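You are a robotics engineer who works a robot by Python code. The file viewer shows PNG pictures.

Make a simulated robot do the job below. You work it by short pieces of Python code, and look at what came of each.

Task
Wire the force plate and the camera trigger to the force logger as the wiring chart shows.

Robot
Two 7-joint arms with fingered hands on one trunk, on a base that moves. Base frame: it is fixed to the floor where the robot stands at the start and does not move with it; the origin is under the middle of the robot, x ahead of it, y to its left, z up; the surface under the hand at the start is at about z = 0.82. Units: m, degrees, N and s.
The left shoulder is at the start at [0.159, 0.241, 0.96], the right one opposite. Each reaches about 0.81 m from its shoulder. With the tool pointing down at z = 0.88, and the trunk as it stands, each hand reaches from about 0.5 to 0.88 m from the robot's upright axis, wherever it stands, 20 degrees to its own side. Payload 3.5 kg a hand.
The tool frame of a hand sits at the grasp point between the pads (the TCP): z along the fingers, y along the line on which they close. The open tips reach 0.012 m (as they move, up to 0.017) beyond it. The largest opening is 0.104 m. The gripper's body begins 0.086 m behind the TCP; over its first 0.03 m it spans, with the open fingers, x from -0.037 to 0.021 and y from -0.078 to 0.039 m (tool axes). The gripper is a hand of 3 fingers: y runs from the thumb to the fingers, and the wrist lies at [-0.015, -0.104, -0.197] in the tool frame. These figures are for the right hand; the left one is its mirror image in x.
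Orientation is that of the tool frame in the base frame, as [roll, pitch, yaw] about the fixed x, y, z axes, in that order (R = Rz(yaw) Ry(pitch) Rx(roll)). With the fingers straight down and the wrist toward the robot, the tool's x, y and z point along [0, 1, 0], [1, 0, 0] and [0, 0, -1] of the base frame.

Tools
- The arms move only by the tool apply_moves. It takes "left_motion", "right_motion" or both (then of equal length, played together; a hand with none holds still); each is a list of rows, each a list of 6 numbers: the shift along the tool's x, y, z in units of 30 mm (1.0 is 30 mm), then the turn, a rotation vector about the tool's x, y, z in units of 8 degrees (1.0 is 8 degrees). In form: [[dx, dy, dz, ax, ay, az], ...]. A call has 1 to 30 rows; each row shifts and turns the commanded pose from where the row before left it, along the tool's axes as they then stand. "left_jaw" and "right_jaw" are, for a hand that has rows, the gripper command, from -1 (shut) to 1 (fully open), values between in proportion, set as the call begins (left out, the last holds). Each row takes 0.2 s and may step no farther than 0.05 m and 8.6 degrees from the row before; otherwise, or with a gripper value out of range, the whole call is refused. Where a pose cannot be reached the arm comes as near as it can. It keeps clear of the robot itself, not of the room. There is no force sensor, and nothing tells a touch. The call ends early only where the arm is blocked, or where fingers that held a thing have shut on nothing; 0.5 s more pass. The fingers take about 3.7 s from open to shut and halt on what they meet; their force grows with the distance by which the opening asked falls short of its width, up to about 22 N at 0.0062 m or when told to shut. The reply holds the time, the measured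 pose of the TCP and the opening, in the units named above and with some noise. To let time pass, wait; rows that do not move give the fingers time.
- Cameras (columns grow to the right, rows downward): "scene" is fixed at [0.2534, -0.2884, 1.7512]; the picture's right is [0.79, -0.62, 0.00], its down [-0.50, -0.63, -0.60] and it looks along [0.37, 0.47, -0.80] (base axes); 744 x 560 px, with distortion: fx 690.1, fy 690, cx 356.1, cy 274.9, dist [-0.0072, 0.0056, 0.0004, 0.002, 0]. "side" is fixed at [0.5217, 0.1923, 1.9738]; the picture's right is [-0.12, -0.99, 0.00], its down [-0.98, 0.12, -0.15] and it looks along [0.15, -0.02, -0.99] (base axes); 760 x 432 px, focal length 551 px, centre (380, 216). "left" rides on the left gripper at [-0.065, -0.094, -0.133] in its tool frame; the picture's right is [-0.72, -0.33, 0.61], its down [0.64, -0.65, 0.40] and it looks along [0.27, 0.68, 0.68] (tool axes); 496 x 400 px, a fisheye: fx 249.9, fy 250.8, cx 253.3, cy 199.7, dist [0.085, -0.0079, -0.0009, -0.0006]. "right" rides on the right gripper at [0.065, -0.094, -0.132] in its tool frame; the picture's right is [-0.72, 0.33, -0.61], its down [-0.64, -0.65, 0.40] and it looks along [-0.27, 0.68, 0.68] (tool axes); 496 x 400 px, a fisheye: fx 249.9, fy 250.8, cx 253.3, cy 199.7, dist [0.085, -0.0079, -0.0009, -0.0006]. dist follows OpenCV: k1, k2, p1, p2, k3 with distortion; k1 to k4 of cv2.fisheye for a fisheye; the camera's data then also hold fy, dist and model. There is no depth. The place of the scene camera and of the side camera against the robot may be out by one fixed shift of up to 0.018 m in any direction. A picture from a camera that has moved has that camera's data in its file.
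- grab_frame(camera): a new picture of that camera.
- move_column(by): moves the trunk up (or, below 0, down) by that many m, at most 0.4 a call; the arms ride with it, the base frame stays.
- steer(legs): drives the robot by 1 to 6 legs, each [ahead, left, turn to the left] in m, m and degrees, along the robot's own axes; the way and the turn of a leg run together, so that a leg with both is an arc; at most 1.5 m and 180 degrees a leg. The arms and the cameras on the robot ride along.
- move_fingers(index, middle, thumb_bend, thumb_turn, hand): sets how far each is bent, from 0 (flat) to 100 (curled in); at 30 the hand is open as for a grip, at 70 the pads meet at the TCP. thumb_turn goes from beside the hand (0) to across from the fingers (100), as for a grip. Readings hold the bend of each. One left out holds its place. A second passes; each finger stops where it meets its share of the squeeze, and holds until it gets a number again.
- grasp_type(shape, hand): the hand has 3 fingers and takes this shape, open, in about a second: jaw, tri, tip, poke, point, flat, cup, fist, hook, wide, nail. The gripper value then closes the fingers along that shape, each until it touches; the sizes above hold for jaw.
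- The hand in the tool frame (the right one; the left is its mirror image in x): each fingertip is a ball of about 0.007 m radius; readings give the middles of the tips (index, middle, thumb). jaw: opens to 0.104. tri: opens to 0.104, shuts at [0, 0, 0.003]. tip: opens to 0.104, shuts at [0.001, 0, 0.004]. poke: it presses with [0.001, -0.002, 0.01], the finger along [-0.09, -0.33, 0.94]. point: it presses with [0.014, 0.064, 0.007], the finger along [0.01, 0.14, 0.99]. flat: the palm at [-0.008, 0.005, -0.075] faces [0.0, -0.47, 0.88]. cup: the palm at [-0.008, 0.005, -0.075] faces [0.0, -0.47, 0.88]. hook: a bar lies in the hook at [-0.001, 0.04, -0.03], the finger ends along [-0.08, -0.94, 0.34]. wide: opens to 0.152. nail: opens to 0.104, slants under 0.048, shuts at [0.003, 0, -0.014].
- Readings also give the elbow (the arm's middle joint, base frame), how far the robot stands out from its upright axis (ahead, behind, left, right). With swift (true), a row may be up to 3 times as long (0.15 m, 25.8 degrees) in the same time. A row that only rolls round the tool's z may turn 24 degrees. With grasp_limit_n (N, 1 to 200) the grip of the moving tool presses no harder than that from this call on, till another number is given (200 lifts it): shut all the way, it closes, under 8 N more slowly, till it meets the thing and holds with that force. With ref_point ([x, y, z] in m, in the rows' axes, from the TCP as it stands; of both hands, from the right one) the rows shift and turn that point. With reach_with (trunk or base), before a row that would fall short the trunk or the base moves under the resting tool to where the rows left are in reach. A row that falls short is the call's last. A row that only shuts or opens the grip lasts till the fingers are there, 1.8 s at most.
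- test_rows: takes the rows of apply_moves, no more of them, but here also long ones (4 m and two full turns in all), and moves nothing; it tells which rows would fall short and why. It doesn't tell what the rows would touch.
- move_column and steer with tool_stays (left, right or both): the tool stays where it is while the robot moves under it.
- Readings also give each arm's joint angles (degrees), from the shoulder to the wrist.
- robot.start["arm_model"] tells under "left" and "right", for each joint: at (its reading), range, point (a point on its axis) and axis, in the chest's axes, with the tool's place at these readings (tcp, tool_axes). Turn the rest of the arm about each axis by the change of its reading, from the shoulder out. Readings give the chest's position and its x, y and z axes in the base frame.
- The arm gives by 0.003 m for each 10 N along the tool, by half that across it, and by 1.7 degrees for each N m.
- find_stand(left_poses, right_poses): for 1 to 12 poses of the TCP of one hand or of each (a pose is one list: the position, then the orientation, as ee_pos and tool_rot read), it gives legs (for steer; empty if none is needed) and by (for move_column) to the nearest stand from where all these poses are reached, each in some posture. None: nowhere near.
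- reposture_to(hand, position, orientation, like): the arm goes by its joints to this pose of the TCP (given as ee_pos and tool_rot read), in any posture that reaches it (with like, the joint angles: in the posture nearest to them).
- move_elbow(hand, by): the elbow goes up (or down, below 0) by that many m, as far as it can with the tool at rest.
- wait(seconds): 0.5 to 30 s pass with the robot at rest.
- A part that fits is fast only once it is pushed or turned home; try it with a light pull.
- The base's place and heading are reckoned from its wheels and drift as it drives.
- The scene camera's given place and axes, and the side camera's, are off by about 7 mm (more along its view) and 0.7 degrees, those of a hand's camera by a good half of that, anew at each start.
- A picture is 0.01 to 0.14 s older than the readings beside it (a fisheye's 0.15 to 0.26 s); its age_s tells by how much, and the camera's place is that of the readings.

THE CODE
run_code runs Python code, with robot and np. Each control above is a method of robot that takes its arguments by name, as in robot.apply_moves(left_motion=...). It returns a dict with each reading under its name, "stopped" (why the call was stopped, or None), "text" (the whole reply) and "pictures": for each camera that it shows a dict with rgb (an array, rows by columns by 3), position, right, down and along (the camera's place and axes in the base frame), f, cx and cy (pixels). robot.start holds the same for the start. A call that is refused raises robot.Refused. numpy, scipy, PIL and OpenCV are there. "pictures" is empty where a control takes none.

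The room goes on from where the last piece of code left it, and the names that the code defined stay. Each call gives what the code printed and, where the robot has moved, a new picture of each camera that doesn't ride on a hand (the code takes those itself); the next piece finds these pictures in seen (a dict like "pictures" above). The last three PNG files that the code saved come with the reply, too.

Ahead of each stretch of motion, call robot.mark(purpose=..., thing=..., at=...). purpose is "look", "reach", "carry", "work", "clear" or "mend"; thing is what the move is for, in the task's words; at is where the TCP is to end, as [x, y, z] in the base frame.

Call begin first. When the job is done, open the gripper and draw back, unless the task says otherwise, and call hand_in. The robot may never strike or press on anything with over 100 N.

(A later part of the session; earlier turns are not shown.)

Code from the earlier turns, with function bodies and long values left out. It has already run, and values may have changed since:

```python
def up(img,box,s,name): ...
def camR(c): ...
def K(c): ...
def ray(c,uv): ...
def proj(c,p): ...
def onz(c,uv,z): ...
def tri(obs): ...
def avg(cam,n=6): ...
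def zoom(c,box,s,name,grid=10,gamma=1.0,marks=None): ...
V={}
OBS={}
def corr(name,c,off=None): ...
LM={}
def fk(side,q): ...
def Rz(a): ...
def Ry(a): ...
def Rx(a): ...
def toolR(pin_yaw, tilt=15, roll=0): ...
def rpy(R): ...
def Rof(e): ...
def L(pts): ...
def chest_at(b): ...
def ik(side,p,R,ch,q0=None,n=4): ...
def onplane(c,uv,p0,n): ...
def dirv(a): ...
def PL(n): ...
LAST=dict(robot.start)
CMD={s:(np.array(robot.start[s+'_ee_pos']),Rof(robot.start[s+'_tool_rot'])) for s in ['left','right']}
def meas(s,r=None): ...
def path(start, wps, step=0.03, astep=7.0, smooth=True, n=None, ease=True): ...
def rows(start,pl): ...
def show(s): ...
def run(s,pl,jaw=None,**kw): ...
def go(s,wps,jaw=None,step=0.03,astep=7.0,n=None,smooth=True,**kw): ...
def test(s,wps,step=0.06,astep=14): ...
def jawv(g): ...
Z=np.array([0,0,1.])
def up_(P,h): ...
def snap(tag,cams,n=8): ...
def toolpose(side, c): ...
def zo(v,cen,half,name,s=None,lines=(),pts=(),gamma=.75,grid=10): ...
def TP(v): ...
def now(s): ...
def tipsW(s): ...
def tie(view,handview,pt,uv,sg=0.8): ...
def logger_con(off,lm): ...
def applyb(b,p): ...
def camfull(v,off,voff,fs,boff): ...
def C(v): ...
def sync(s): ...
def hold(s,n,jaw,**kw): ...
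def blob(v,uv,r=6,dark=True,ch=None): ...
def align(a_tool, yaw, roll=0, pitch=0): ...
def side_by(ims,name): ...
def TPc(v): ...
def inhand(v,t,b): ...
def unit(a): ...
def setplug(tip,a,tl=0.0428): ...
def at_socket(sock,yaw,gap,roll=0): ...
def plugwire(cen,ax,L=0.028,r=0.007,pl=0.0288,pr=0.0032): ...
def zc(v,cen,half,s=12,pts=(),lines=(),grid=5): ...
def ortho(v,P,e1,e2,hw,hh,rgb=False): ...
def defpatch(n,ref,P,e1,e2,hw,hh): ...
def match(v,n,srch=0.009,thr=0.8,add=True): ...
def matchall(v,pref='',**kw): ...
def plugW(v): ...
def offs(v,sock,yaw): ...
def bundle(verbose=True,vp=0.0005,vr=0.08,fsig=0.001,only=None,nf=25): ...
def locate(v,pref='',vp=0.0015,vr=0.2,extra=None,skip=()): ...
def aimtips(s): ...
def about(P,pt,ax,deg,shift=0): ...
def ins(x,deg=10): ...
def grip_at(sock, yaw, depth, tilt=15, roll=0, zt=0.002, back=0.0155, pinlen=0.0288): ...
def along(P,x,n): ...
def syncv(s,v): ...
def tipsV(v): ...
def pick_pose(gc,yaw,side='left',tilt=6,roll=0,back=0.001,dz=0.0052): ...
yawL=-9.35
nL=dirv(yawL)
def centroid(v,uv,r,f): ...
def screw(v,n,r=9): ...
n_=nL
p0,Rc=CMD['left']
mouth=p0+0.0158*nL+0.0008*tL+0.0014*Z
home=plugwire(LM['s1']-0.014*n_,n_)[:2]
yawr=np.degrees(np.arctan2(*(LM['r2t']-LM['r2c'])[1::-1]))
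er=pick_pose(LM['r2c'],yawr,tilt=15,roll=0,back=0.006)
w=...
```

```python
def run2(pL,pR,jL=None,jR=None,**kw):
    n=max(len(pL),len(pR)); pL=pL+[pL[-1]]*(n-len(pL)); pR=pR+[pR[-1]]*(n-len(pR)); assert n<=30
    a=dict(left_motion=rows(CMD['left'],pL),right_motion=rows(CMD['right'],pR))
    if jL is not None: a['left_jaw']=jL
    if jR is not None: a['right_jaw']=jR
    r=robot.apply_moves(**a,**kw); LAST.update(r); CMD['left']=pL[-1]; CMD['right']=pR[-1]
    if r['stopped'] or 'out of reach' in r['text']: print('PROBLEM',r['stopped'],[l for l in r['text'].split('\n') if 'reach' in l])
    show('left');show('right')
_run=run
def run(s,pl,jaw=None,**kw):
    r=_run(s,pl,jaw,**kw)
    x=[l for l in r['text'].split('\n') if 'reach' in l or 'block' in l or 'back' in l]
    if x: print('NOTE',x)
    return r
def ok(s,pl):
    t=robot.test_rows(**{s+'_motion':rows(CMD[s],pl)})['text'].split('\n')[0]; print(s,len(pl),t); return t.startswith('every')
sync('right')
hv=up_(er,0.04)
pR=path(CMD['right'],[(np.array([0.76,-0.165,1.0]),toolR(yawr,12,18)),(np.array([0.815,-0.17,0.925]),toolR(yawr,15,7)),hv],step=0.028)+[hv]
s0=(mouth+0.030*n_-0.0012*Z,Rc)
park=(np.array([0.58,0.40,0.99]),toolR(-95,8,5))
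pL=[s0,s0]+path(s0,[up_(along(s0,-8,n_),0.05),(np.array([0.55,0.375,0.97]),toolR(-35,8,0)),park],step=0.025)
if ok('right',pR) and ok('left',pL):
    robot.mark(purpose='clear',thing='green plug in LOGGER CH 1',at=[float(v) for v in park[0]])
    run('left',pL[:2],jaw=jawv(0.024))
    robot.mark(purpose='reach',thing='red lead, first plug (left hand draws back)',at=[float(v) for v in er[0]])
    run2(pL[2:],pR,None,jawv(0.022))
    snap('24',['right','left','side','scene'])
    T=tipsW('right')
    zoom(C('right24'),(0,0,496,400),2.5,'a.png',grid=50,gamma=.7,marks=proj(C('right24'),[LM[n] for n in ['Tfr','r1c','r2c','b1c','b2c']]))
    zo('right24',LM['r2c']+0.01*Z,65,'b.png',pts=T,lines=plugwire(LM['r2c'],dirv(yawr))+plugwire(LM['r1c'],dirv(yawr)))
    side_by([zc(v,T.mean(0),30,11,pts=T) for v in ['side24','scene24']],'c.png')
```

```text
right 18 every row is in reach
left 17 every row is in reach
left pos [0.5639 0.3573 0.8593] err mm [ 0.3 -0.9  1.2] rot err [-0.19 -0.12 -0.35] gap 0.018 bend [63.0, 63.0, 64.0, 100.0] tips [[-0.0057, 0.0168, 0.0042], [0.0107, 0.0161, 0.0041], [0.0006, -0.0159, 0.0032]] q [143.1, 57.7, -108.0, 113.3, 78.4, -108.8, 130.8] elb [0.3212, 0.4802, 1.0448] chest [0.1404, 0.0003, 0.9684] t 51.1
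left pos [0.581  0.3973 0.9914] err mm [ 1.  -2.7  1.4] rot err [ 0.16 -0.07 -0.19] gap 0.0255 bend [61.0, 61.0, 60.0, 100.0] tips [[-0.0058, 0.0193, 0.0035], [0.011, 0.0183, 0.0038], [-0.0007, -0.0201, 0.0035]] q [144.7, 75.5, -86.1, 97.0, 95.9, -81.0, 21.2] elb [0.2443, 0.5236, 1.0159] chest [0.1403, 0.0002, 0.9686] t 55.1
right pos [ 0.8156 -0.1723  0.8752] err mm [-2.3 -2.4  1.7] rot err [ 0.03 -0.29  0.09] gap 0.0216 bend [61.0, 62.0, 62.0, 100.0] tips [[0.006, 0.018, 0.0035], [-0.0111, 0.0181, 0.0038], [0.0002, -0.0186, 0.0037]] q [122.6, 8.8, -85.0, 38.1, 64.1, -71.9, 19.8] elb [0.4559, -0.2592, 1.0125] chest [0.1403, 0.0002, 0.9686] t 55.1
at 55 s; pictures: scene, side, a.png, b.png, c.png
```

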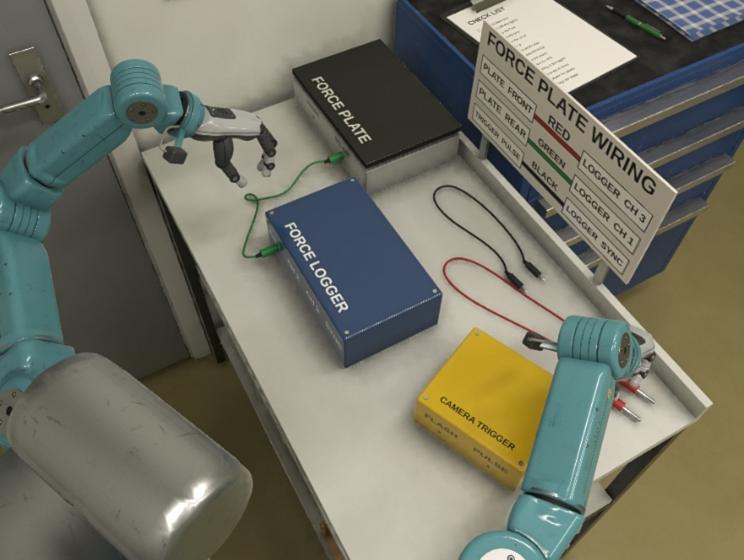

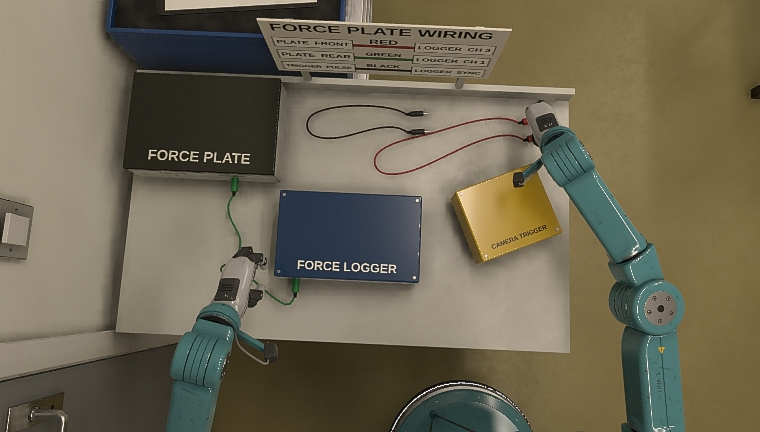

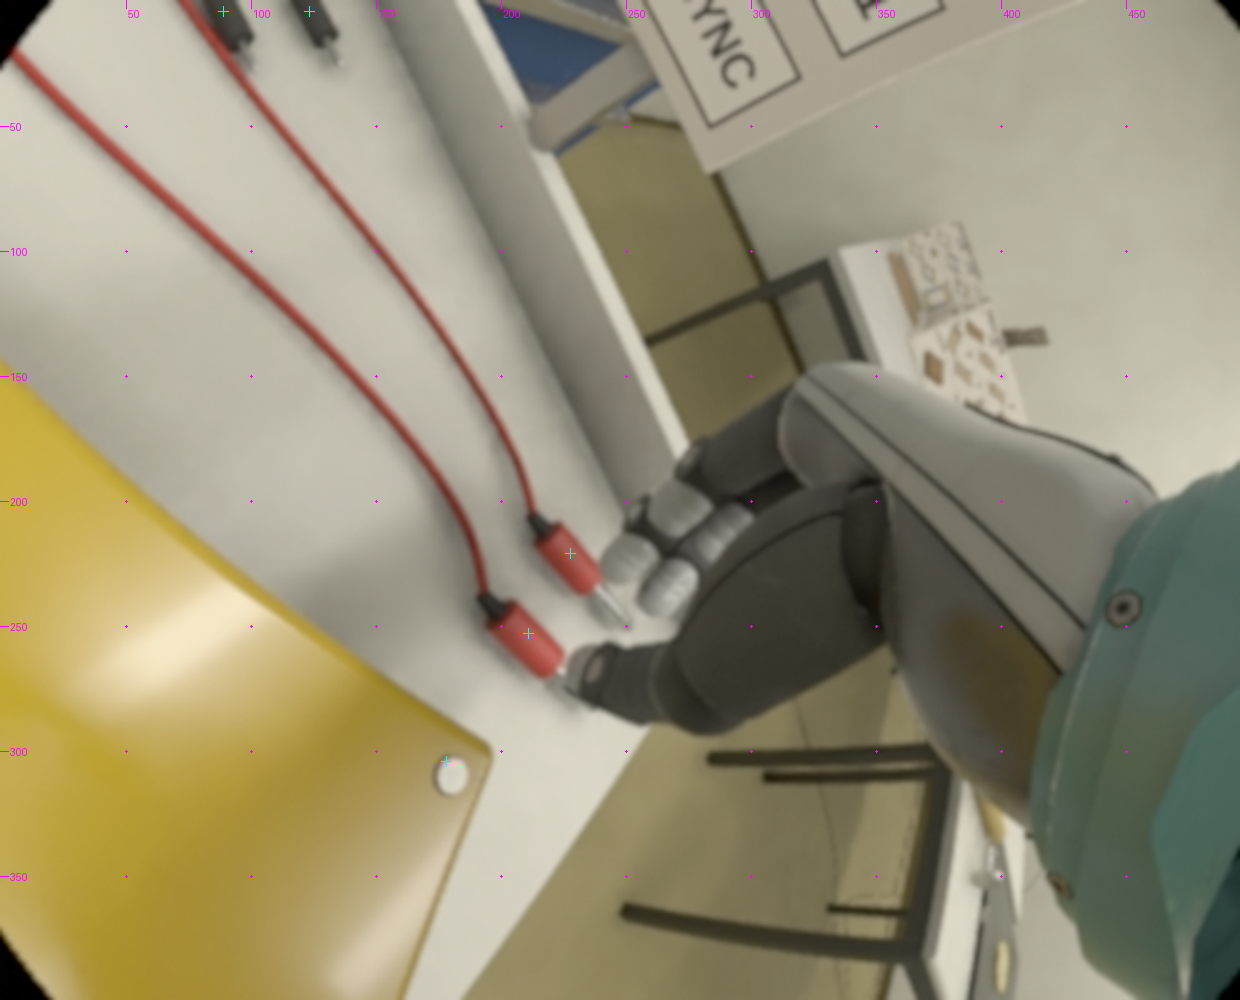

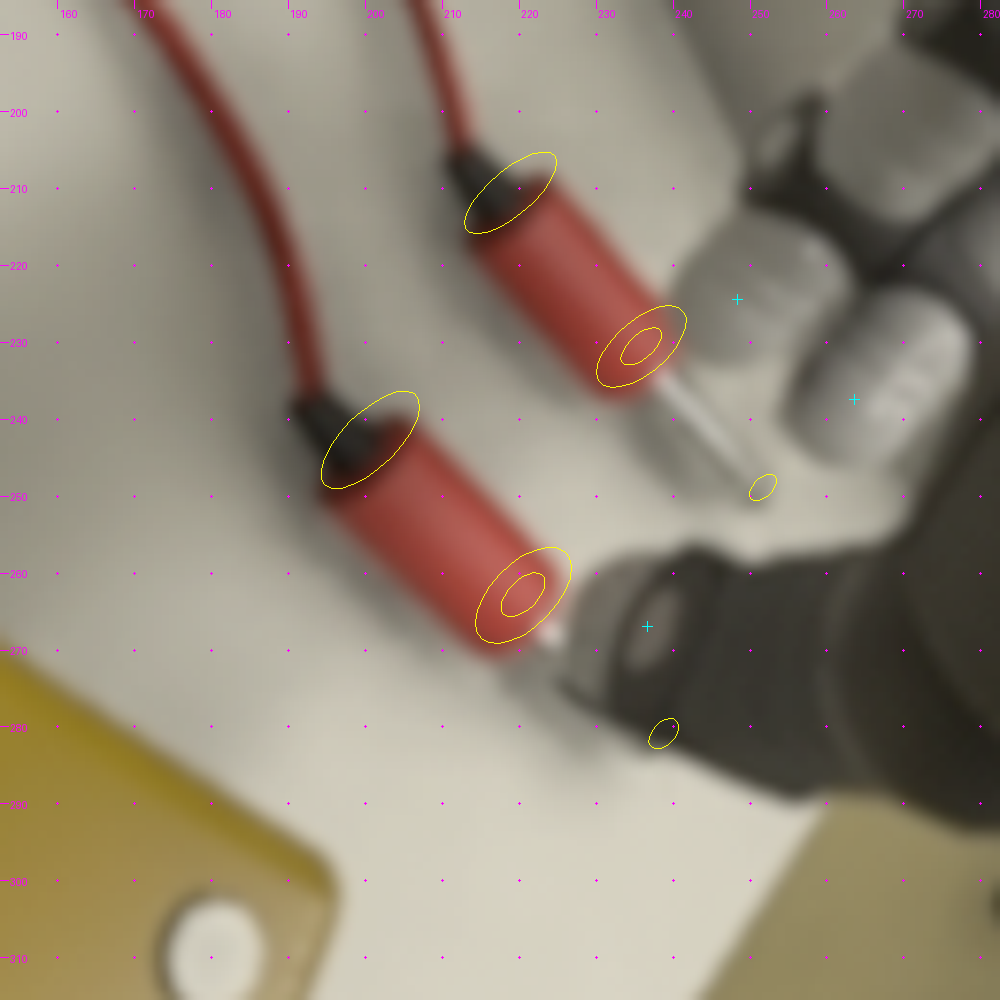

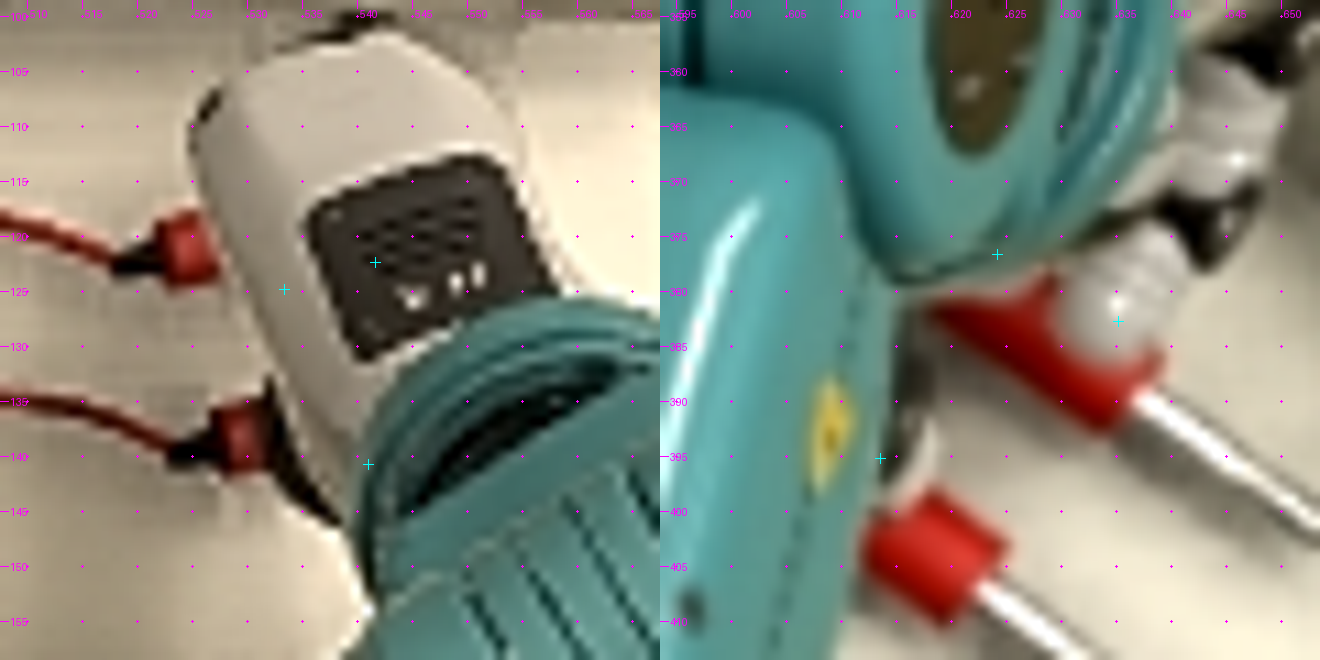

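```python
def redw(a): return np.clip((a[...,0]/(a[...,1]+8)-1.15)/0.45,0,1)
OBS['right24']={'r2c':(209.6,255.4),'r1c':(226.7,223.0),'Tfr':(180.3,310.0)}
tie('right24','right24',[0.006,0.018,0.0035],(248.3,224.2));tie('right24','right24',[-0.011,0.018,0.0038],(263.3,237.5))
tie('scene24','right24',[-0.011,0.018,0.0038],(634.4,382.1))
OBS['scene24']={'Tnl':blob('scene24',LM['Tnl'],4,dark=False,ch=2)}
print(OBS['scene24'],proj(C('scene24'),LM['Tnl']),match('scene24','xT0'))
locate('left24','xL,yL,xT,xP')
for n in ['s2','s3']: pass
bundle(vp=0.001,vr=0.12,only=['r','T','b','sP'])
p,R=TPc('right24'); print((LM['r2c']-p)*1e3,(hv[0]-p)*1e3)
side_by([zc('right24',(110,24),30,12,pts=[LM['b1c'],LM['b2c']]),zc('scene24',LM['sP'],18,16,pts=[LM['sP']])],'a.png')
zoom(C('left24'),(0,0,496,400),2,'b.png',grid=50,gamma=.7,marks=proj(C('left24'),[LM[n] for n in ['s3','sS','sF']]))
```

```text
{'Tnl': (np.float64(425.45), np.float64(396.51)), 'xT0': (np.float64(454.8454096989535), np.float64(408.5999774499735))} [425.46835463 396.63341329] (0.96, [-0.0, -0.2])
left24 ['xL0', 'xL1', 'xL2', 'yL2', 'yL3', 'yL1'] cost 1.0 fit-reported [ 1.4  0.5 -0.8] [-0.01 -0.1   0.03]
cost 102.0
scene [ -0.3  -3.9 -17.1] [-0.97 -0.32  0.13]
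side [-1.3 -0.3  3.4] [-0.29  0.14  0.03]
left [ 2.1 -1.1  6.1] [ 0.16 -0.07  0.11]
right [ -0.8  -0.9 -11.5] [-0.26  0.06  0.11]
left20 [-1.3 -0.8  0.2] [-0.04 -0.03 -0.02]
left21 [-2.   0.3 -0.9] [0.01 0.03 0.11]
right24 [1.  0.7 0.4] [0.   0.13 0.01]
left24 [ 1.3  0.3 -0.4] [ 0.02 -0.07  0.02]
Tfl [0.7026 0.009  0.9   ] [0.7 0.5 0.8] {'side0': 0.3, 'scene0': 0.3, 'left0': 0.1, 'right0': 0.2}
Tfr [ 0.7378 -0.1374  0.9002] [0.8 0.6 0.8] {'side0': 0.2, 'scene0': 0.3, 'left0': 0.3, 'right0': 0.1, 'right24': 0.2}
Tnl [ 0.5763 -0.0216  0.9001] [0.6 0.5 0.8] {'side0': 0.1, 'left0': 0.2, 'right0': 0.1, 'scene24': 0.0}
Tnr [ 0.6115 -0.1675  0.9   ] [0.7 0.6 0.8] {'side0': 0.1, 'scene0': 0.1, 'left0': 0.4, 'right0': 0.2}
b1c [0.9023 0.0667 0.8246] [1.1 0.6 1.3] {'side0': 0.3, 'scene0': 0.2, 'left0': 0.1, 'right0': 0.4}
b2c [0.8613 0.0689 0.8253] [1.  0.6 1.2] {'side0': 0.1, 'scene0': 0.3, 'left0': 0.1, 'right0': 0.2}
r1c [ 0.857  -0.1715  0.8275] [1.  0.7 0.9] {'side0': 0.1, 'scene0': 0.0, 'left0': 0.4, 'right0': 0.1, 'right24': 0.1}
r1t [ 0.8622 -0.2145  0.8285] [2.1 1.1 3.4] {'side0': 0.0, 'scene0': 0.0}
r2c [ 0.8182 -0.1765  0.8274] [1.  0.7 0.9] {'side0': 0.4, 'scene0': 0.1, 'right0': 0.3, 'right24': 0.3}
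r2t [ 0.823  -0.2194  0.829 ] [2.  1.1 3.4] {'side0': 0.2, 'scene0': 0.1}
sP [ 0.5925 -0.1362  0.8511] [1.1 0.6 2. ] {'scene0': 0.2, 'right0': 0.3}
[  0.90141003  -5.33843596 -48.27543237] [ 0.58782586  1.27713773 -2.25016655]
at 55 s; pictures: a.png, b.png
```

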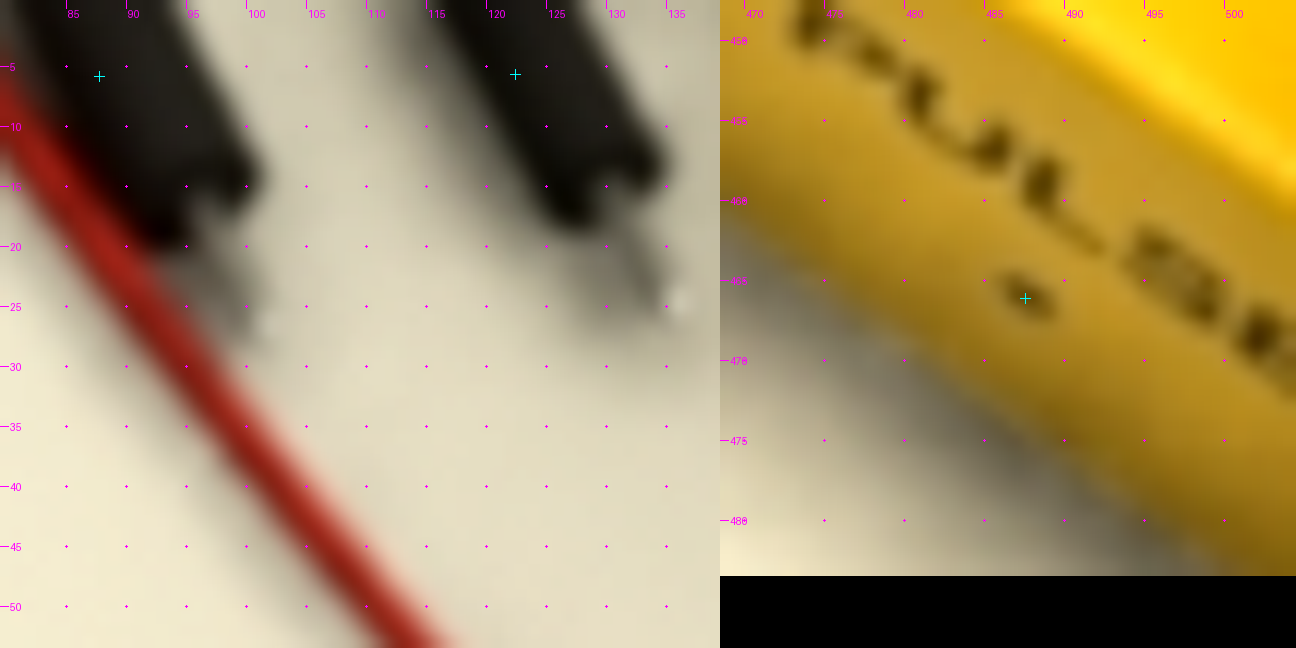

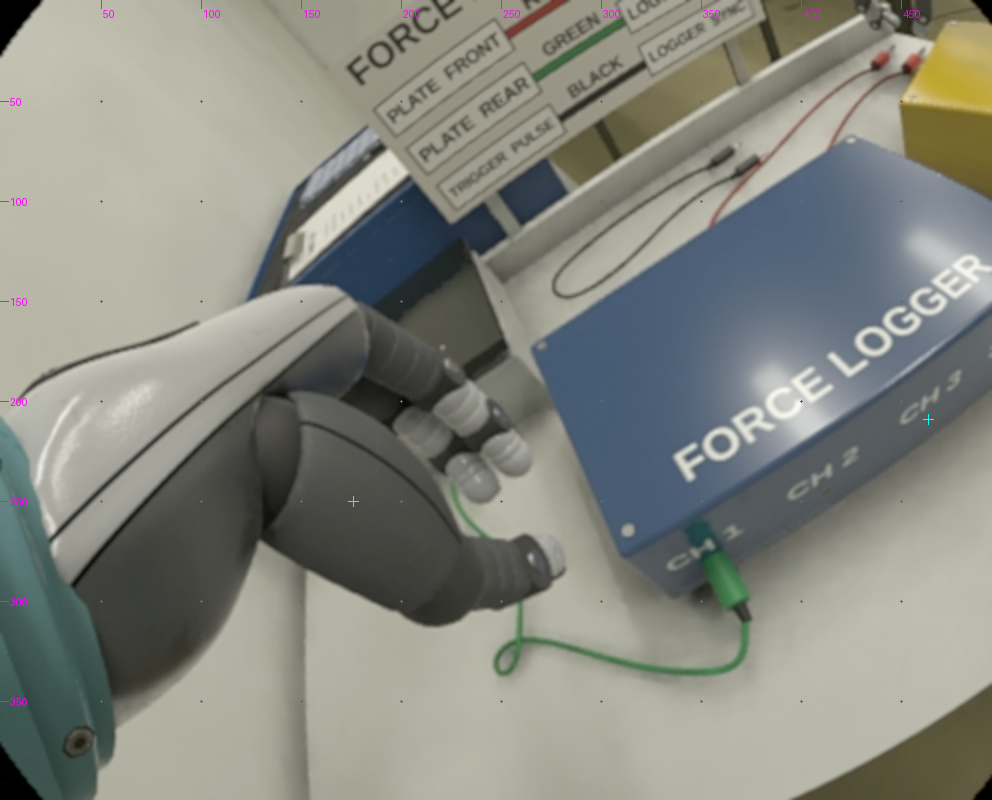

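```python
for v in ['left16','left17','left18','left19','left20','left21']: OBS.pop(v,None)
bundle(vp=0.001,vr=0.12,only=['r'])
syncv('right','right24')
er=pick_pose(LM['r2c'],yawr,tilt=15,roll=-2,back=0.0059,dz=0.0062); er=(er[0]-0.0007*dirv(yawr+90),er[1])
robot.mark(purpose='reach',thing='red lead, first plug',at=[float(v) for v in er[0]])
pl=path(CMD['right'],[up_(er,0.02),er],step=0.009)+[er]
if ok('right',pl):
    run('right',pl)
    snap('25',['right','side','scene'],4)
    T=tipsW('right'); print((T-LM['r2c'])@dirv(yawr)*1e3,(T-LM['r2c'])@dirv(yawr+90)*1e3,(T-LM['r2c'])[:,2]*1e3)
    zo('right25',LM['r2c'],55,'b.png',pts=np.r_[T,[LM['Tfr']]],lines=plugwire(LM['r2c'],dirv(yawr))+plugwire(LM['r1c'],dirv(yawr)))
    side_by([zc(v,T.mean(0),30,11,pts=T) for v in ['side25','scene25']],'c.png')
```

```text
cost 71.2
scene [ -0.6  -2.7 -17. ] [-0.91 -0.31  0.11]
side [-0.1  0.8  3.5] [-0.24  0.08  0.03]
left [ 2.8 -1.4  5.3] [ 0.22 -0.22  0.11]
right [ -0.9  -0.7 -11.7] [-0.21  0.08  0.13]
left6 [ 0.8 -0.9 -0.5] [0.02 0.02 0.01]
left15 [ 0.  -0.1  0. ] [ 0.   -0.02 -0.11]
right24 [1.  0.7 0.5] [0.   0.14 0.01]
left24 [ 1.2  0.4 -0.5] [ 0.01 -0.07  0.03]
r1c [ 0.8567 -0.1714  0.8279] [1.1 0.7 1. ] {'side0': 0.1, 'scene0': 0.0, 'left0': 0.3, 'right0': 0.1, 'right24': 0.1}
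r1t [ 0.8619 -0.2144  0.8288] [2.2 1.1 3.5] {'side0': 0.0, 'scene0': 0.0}
r2c [ 0.818  -0.1764  0.8278] [1.  0.7 1. ] {'side0': 0.4, 'scene0': 0.1, 'right0': 0.3, 'right24': 0.3}
r2t [ 0.8228 -0.2193  0.8293] [2.1 1.1 3.4] {'side0': 0.2, 'scene0': 0.1}
right 7 every row is in reach
right pos [ 0.8152 -0.1692  0.8363] err mm [-1.4  1.4  2.3] rot err [-0.1  -0.08 -0.01] gap 0.0216 bend [61.0, 62.0, 62.0, 100.0] tips [[0.006, 0.018, 0.0035], [-0.0111, 0.0181, 0.0038], [0.0002, -0.0186, 0.0037]] q [118.7, 7.8, -85.1, 36.9, 62.8, -70.4, 20.0] elb [0.4594, -0.2539, 0.993] chest [0.139, 0.0003, 0.9687] t 56.8
[-11.20887179   5.38071585  -5.53029137] [ 16.18748946  16.43844298 -20.34392469] [0.94547267 5.09668988 3.48506022]
at 57 s; pictures: scene, side, b.png, c.png
```

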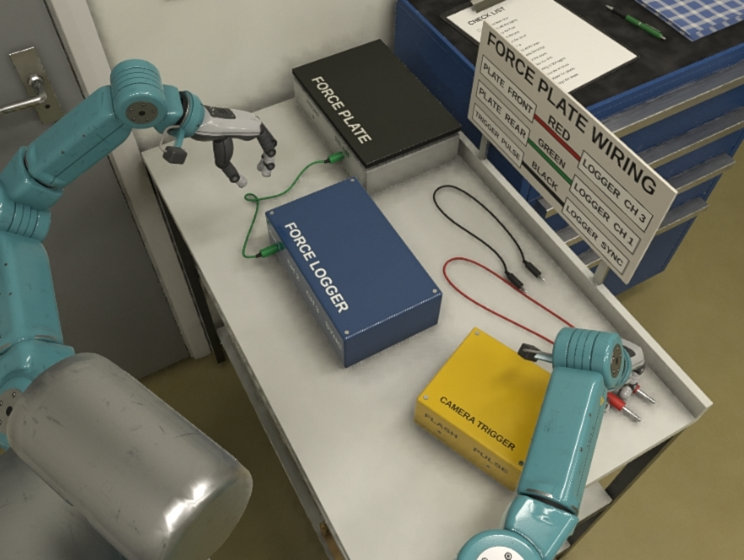

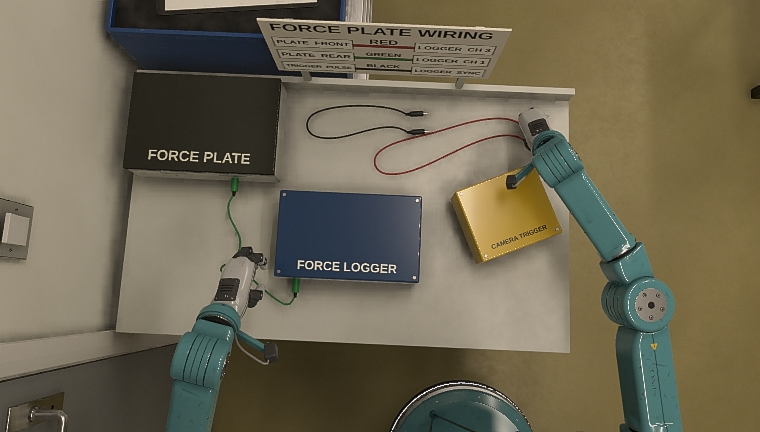

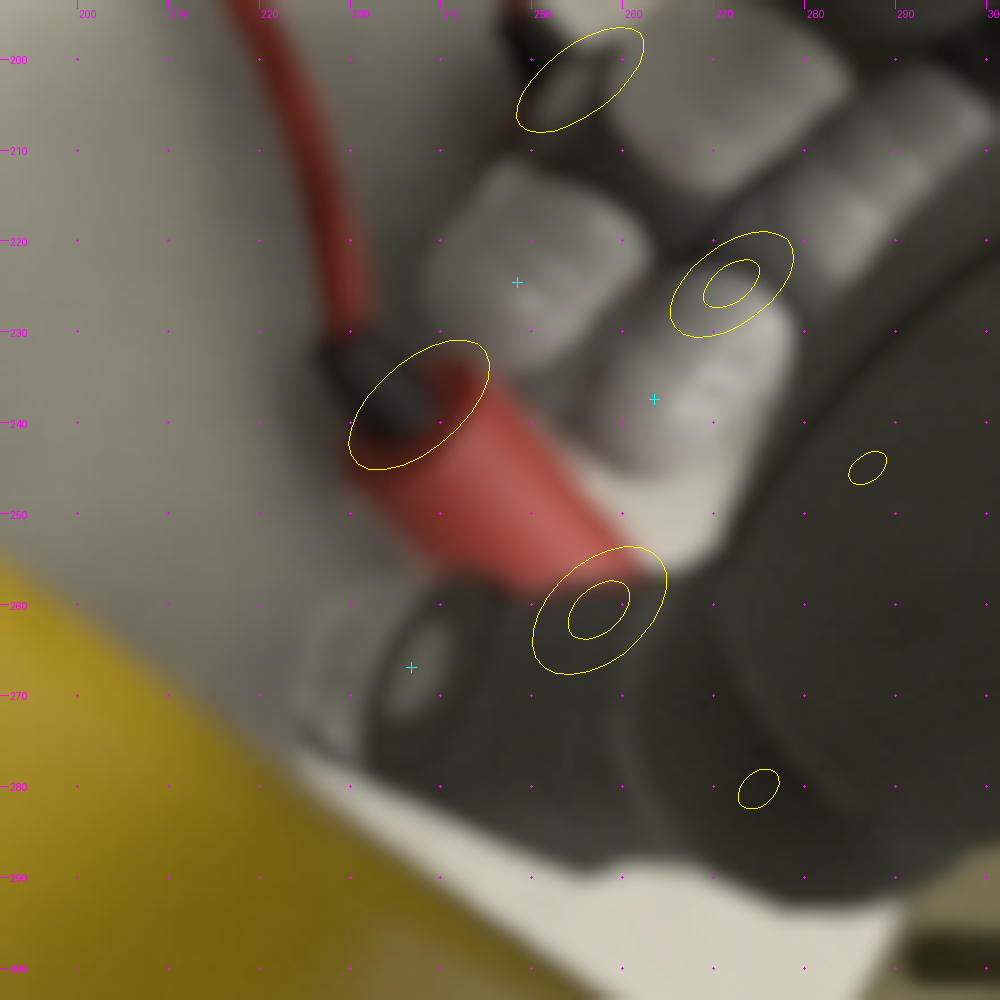

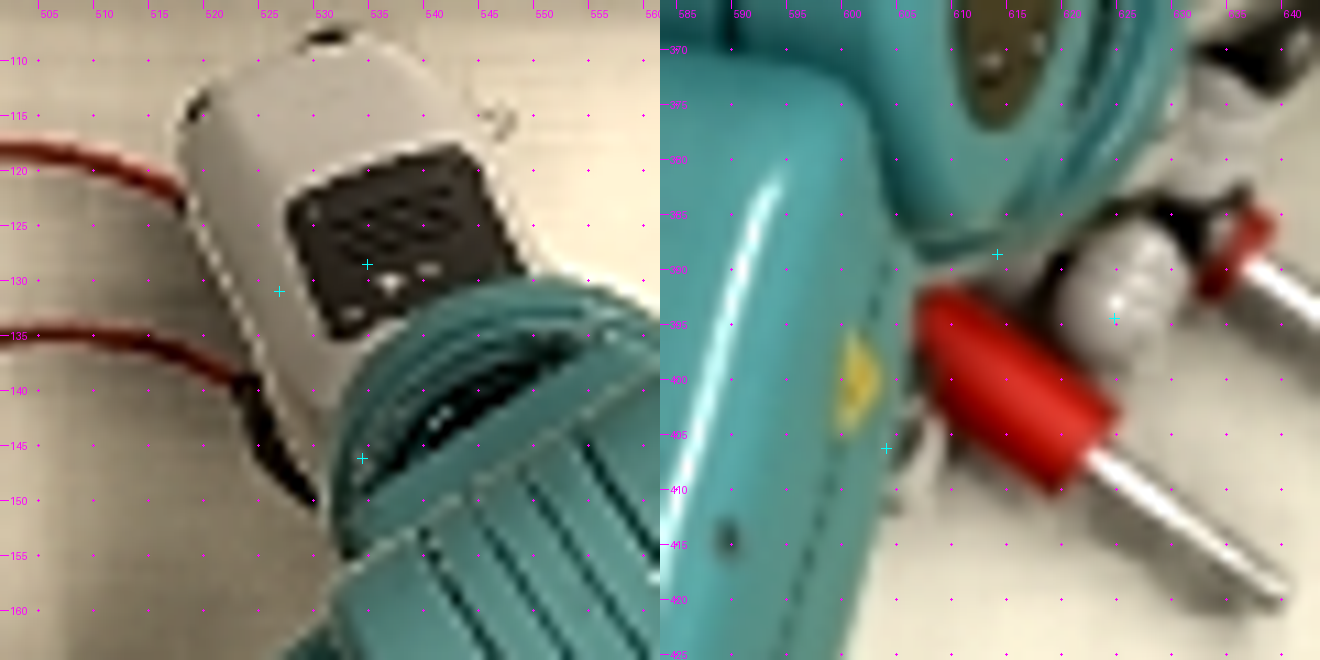

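```python
er=(er[0]+0.0007*dirv(yawr)+0.0013*dirv(yawr+90),er[1])
run('right',[er]*5,jaw=-1)
snap('26',['right','side','scene'],4)
T=tipsW('right'); print((T-LM['r2c'])@dirv(yawr)*1e3,(T-LM['r2c'])@dirv(yawr+90)*1e3,(T-LM['r2c'])[:,2]*1e3)
zo('right26',LM['r2c'],55,'b.png',pts=np.r_[T,[LM['Tfr']]],lines=plugwire(LM['r2c'],dirv(yawr)))
side_by([zc(v,T.mean(0),30,11,pts=T,lines=plugwire(LM['r2c'],dirv(yawr))) for v in ['side26','scene26']],'c.png')
p,R=TP('right26'); c_=R.T@(LM['r2c']-p); a=R.T@dirv(yawr); print(c_,a)
```

```text
right pos [ 0.815  -0.17    0.8344] err mm [-3.   1.2  0.4] rot err [-0.   -0.07 -0.01] gap 0.0081 bend [68.0, 68.0, 66.0, 100.0] tips [[0.0057, 0.0107, 0.004], [-0.0118, 0.0105, 0.0028], [0.0005, -0.0104, 0.0016]] q [118.7, 7.6, -85.0, 36.3, 63.0, -70.3, 19.6] elb [0.455, -0.2516, 0.9945] chest [0.1389, 0.0003, 0.9686] t 58.0
[-9.95686107  6.62518335 -5.53200397] [ 10.00355726  10.01711381 -10.95685823] [1.68465774 7.40878378 6.05405383]
[-0.00337316  0.00074334  0.00853773] [-0.96540814 -0.00144594  0.26073939]
at 58 s; pictures: scene, side, b.png, c.png
```

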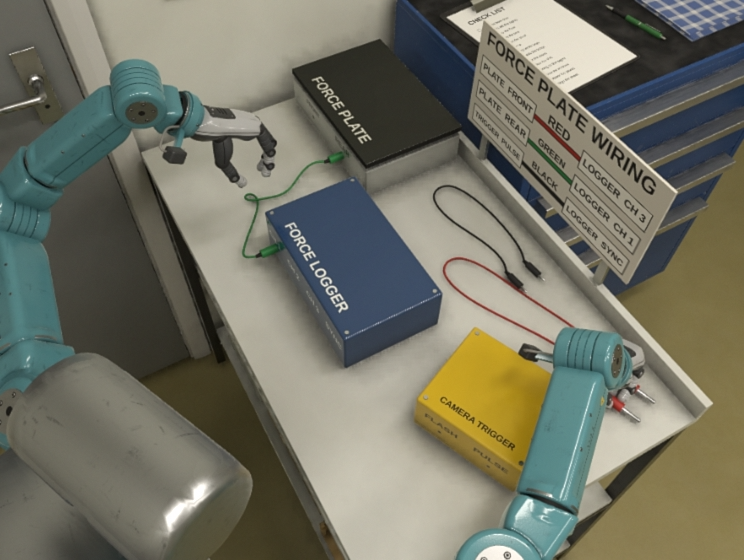

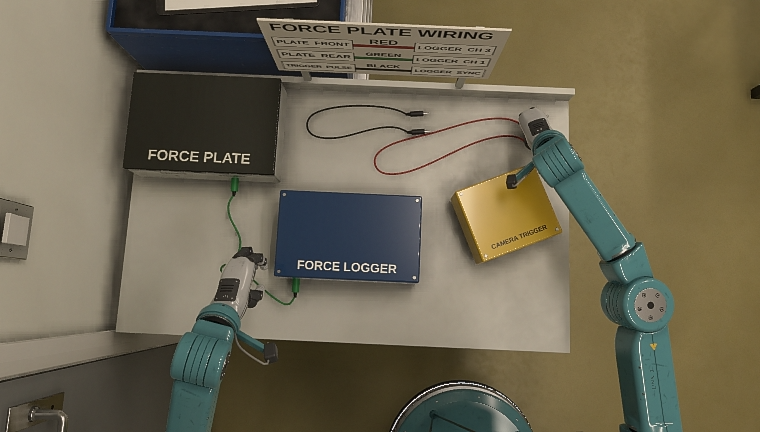

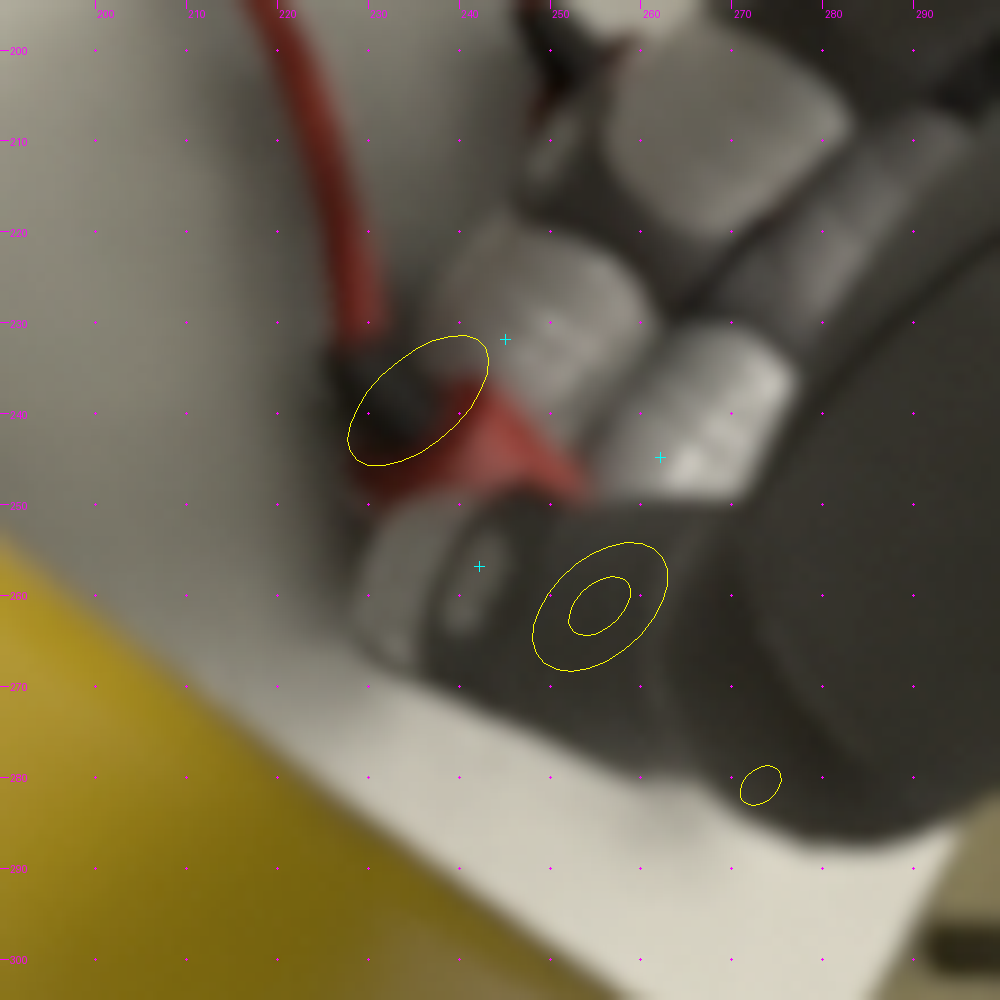

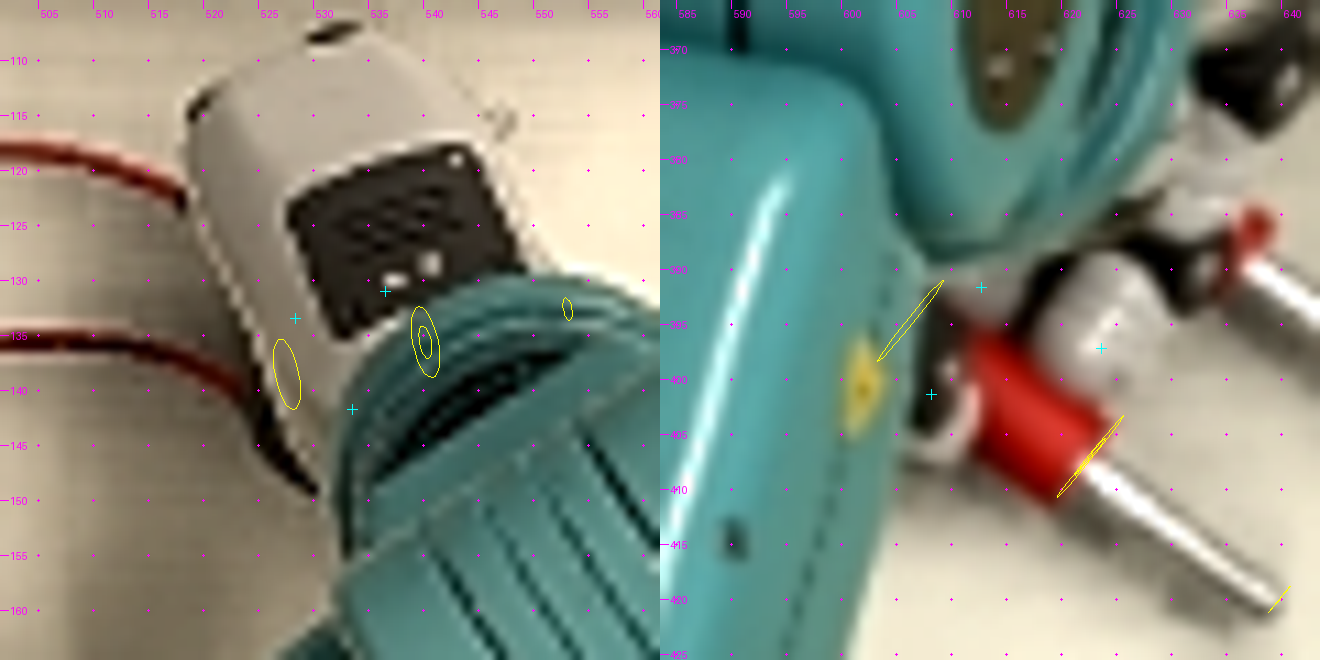

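```python
a=unit(np.array([-0.9654,0,0.2607])); setplug(np.array([-0.0035,0,0.008])+0.0428*a,a)
s0=CMD['right']; e=at_socket(LM['s3'],yawL,0.022,roll=0)
pl=[up_(s0,0.005),up_(s0,0.014)]
pl+=path(pl[-1],[(s0[0]+np.array([-0.003,0.005,0.07]),toolR(yawr,15,4)),(np.array([0.79,-0.07,0.95]),toolR(-76,15,16)),(np.array([0.70,0.055,0.965]),toolR(-58,15,12)),(np.array([0.50,0.07,0.955]),toolR(-32,15,4)),(np.array([0.465,0.20,0.89]),toolR(-14,15,0)),along(e,-8,nL),e],step=0.031)+[e,e]
if ok('right',pl):
    robot.mark(purpose='carry',thing='red plug to LOGGER CH 3',at=[float(v) for v in e[0]])
    run('right',pl)
    snap('27',['right','left','side','scene'])
    locate('right27','xL,yL'); locate('left27','xL,yL')
    offs('right27',LM['s3'],yawL)
    pc,pa=plugW('right27')
    zoom(C('right27'),(0,0,496,400),2.5,'a.png',grid=50,gamma=.7,marks=proj(C('right27'),[LM[n] for n in ['s1','s2','s3','sS','Lnl','Lnr']]+[pc+0.0428*pa]))
    side_by([zc(v,pc+0.03*pa,20,11,lines=plugwire(pc,pa),pts=[LM['s3']]) for v in ['side27','scene27','left27']],'c.png')
```

```text
right 27 every row is in reach
right pos [0.4862 0.2315 0.859 ] err mm [-0.2  2.4  0.5] rot err [0.05 0.31 0.15] gap 0.0059 bend [67.0, 68.0, 67.0, 100.0] tips [[0.0046, 0.011, 0.0032], [-0.0115, 0.0093, 0.0044], [0.0002, -0.0104, 0.0028]] q [130.6, -12.7, -89.2, 82.6, 83.1, -57.0, 17.0] elb [0.4312, -0.1463, 1.0474] chest [0.1391, 0.0003, 0.9686] t 63.6
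right27 ['yL3'] cost 0.2 fit-reported [-0.3  1.   0.2] [ 0.06  0.01 -0.01]
left27 ['xL0', 'xL1', 'xL2', 'yL2', 'yL1'] cost 0.4 fit-reported [ 1.1  0.1 -0.4] [ 0.02 -0.06  0.01]
tip - socket: along -22.4 left 3.6 up -1.0 mm; yaw err 0.3 pitch -0.3
at 64 s; pictures: scene, side, a.png, c.png
```

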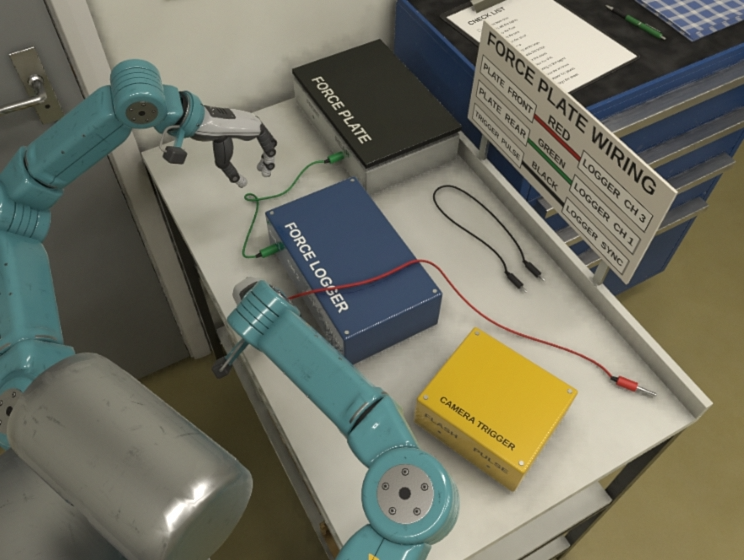

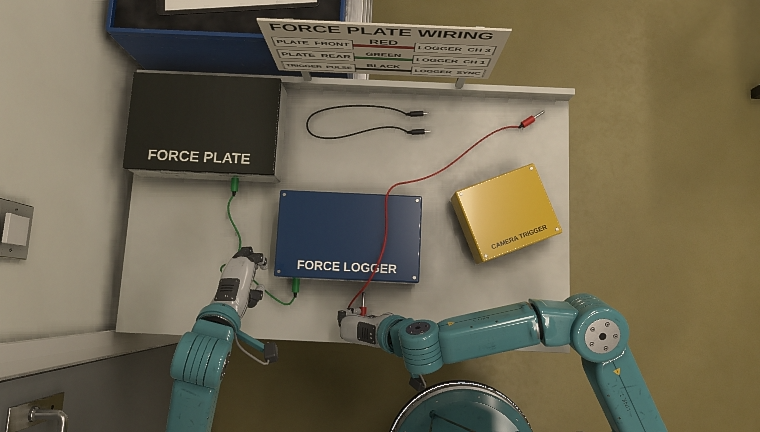

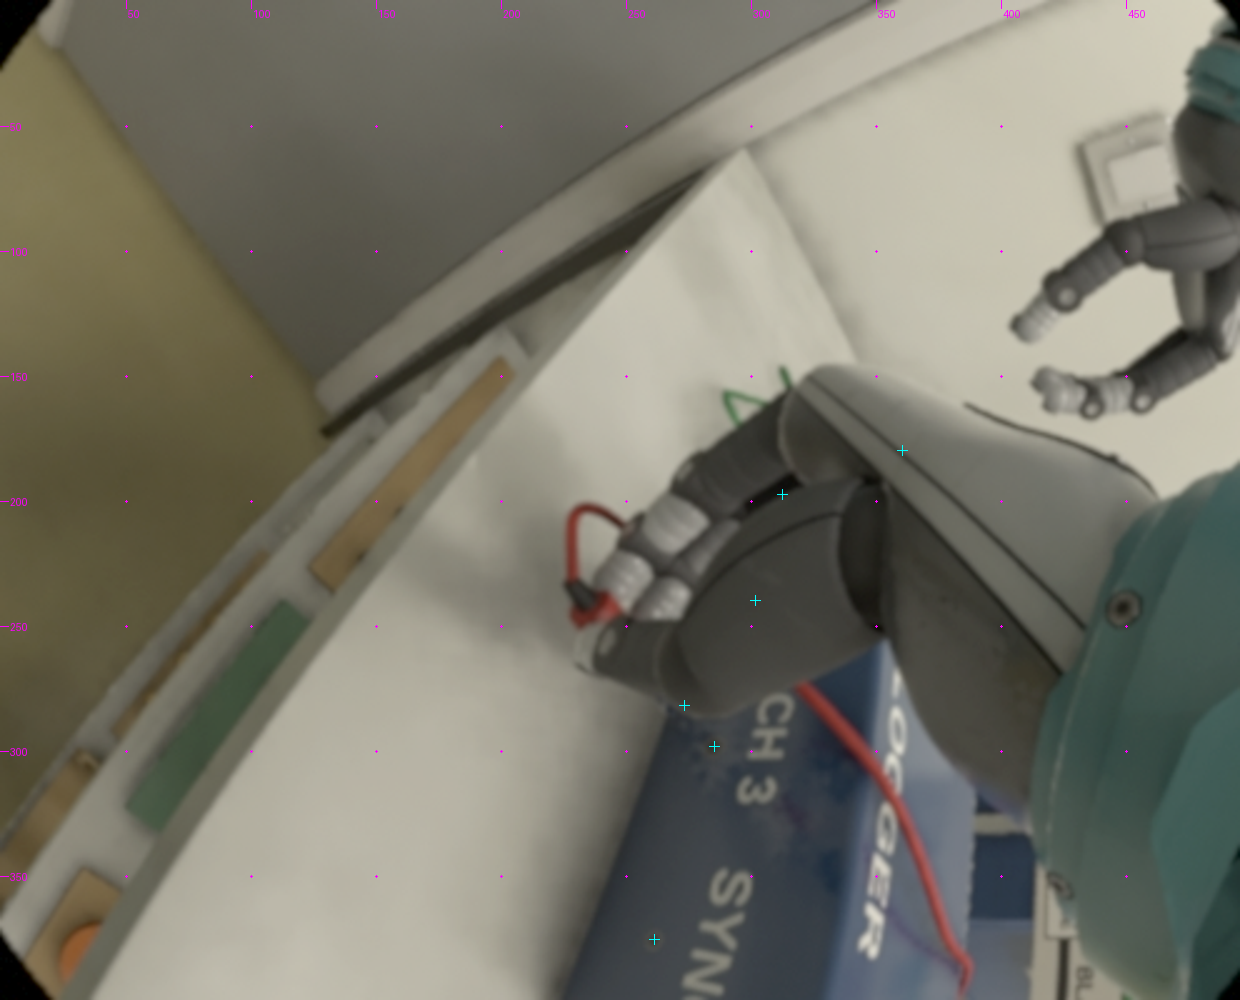

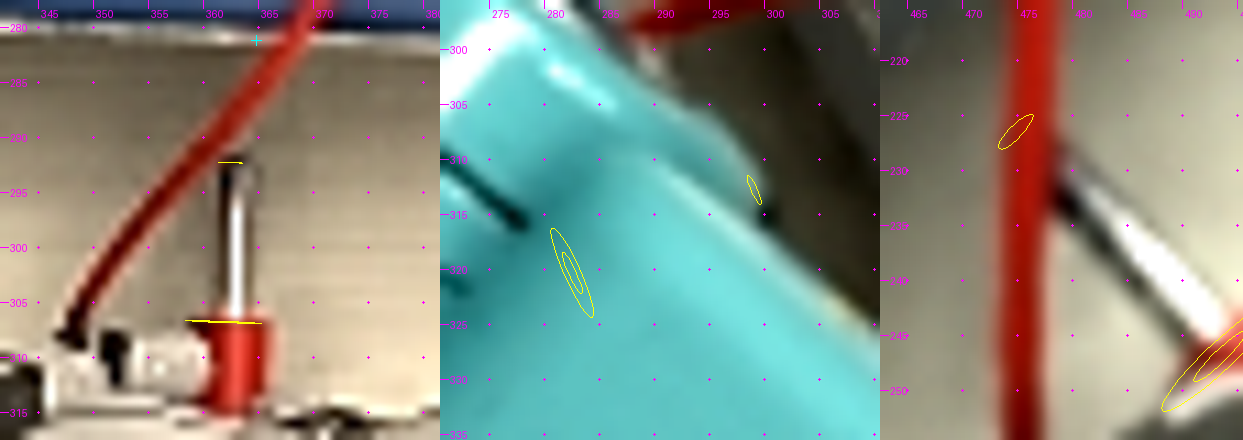

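```python
ex={n:blob('right27',LM[n],7,ch=2) for n in ['s3','sS']}; print(ex,proj(C('right27'),[LM['s3'],LM['sS']]))
locate('right27','yL3',extra=ex); offs('right27',LM['s3'],yawL)
im=V['side27'][1]['rgb'].astype(int)
print(np.arange(357,369)); print(im[290:309,357:369].mean(2).astype(int)); print((im[306:315,357:369,0]-im[306:315,357:369,1]))
side_by([zc('left27',(478,238),18,18),zc('right27',(238,244),18,18,lines=plugwire(*plugW('right27')))],'a.png')
side_by([zc('right27',LM['s3'],18,18,pts=[LM['s3']]),zc('right27',LM['sS'],18,18,pts=[LM['sS']])],'b.png')
zoom(C('right27'),(385,70,496,185),9,'c.png')
```

```text
{'s3': (np.float64(284.73), np.float64(297.84)), 'sS': (np.float64(261.05), np.float64(375.67))} [[285.45869798 298.2385034 ]
 [261.12497656 375.31825278]]
right27 ['s3', 'sS', 'yL3'] cost 3.2 fit-reported [ 0.6  1.3 -0.2] [0.03 0.11 0.06]
tip - socket: along -21.5 left 4.0 up -1.3 mm; yaw err 0.2 pitch -0.3
[357 358 359 360 361 362 363 364 365 366 367 368]
[[ 61  60  64  51  43  43  62  74  62  62  63  64]
 [ 65  67  44  36  43  63  70  61  65  68  68  69]
 [ 69  58  40  40  54  39  30  50  67  70  72  72]
 [ 57  32  42  57  59  25  55  69  57  71  71  71]
 [ 36  37  56  57  66   7  61  78  61  71  71  72]
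 [ 39  58  60  58  62  22  76  67  65  74  76  77]
 [ 53  67  64  59  62  26 104  65  67  76  78  81]
 [ 77  68  65  60  58  29 143  59  78  83  85  86]
 [ 78  68  64  63  57  34 178  55  75  82  85  88]
 [ 75  67  67  66  59  38 200  56  81  85  89  89]
 [ 72  67  67  64  59  41 216  58  79  88  90  91]
 [ 72  74  73  68  60  44 222  62  83  94  96  97]
 [ 75  76  72  70  61  45 219  63  85  94  95  96]
 [ 77  77  76  75  56  46 216  62  92  96  99 100]
 [ 74  73  77  74  62  51 212  66  95  98  95  95]
 [ 74  74  78  79  60  73 206  72  92  99  92  94]
 [ 74  77  72  75  60  93 186  80 103 100  94  94]
 [ 70  74  30  20  34  47  73  54  49  75  98  94]
 [ 98  91  90  31  34  52  76  62  46  76 103  98]]
[[ 7  7 10 18 26 29 30 30 26 18 10  8]
 [ 7  8 14 29 43 50 52 53 47 31 15  9]
 [ 7  8 16 32 50 62 66 68 60 40 19  9]
 [ 7  7 13 27 48 63 69 72 62 41 20 10]
 [ 7  7 10 22 44 61 70 71 62 39 19  9]
 [ 7  7  9 21 42 60 69 71 59 36 17  9]
 [ 7  7 11 25 46 62 68 68 55 32 15  8]
 [ 6  8 15 31 51 63 66 61 45 26 12  8]
 [ 6  9 17 33 49 58 57 48 31 16 10  8]]
at 64 s; pictures: a.png, b.png, c.png
```

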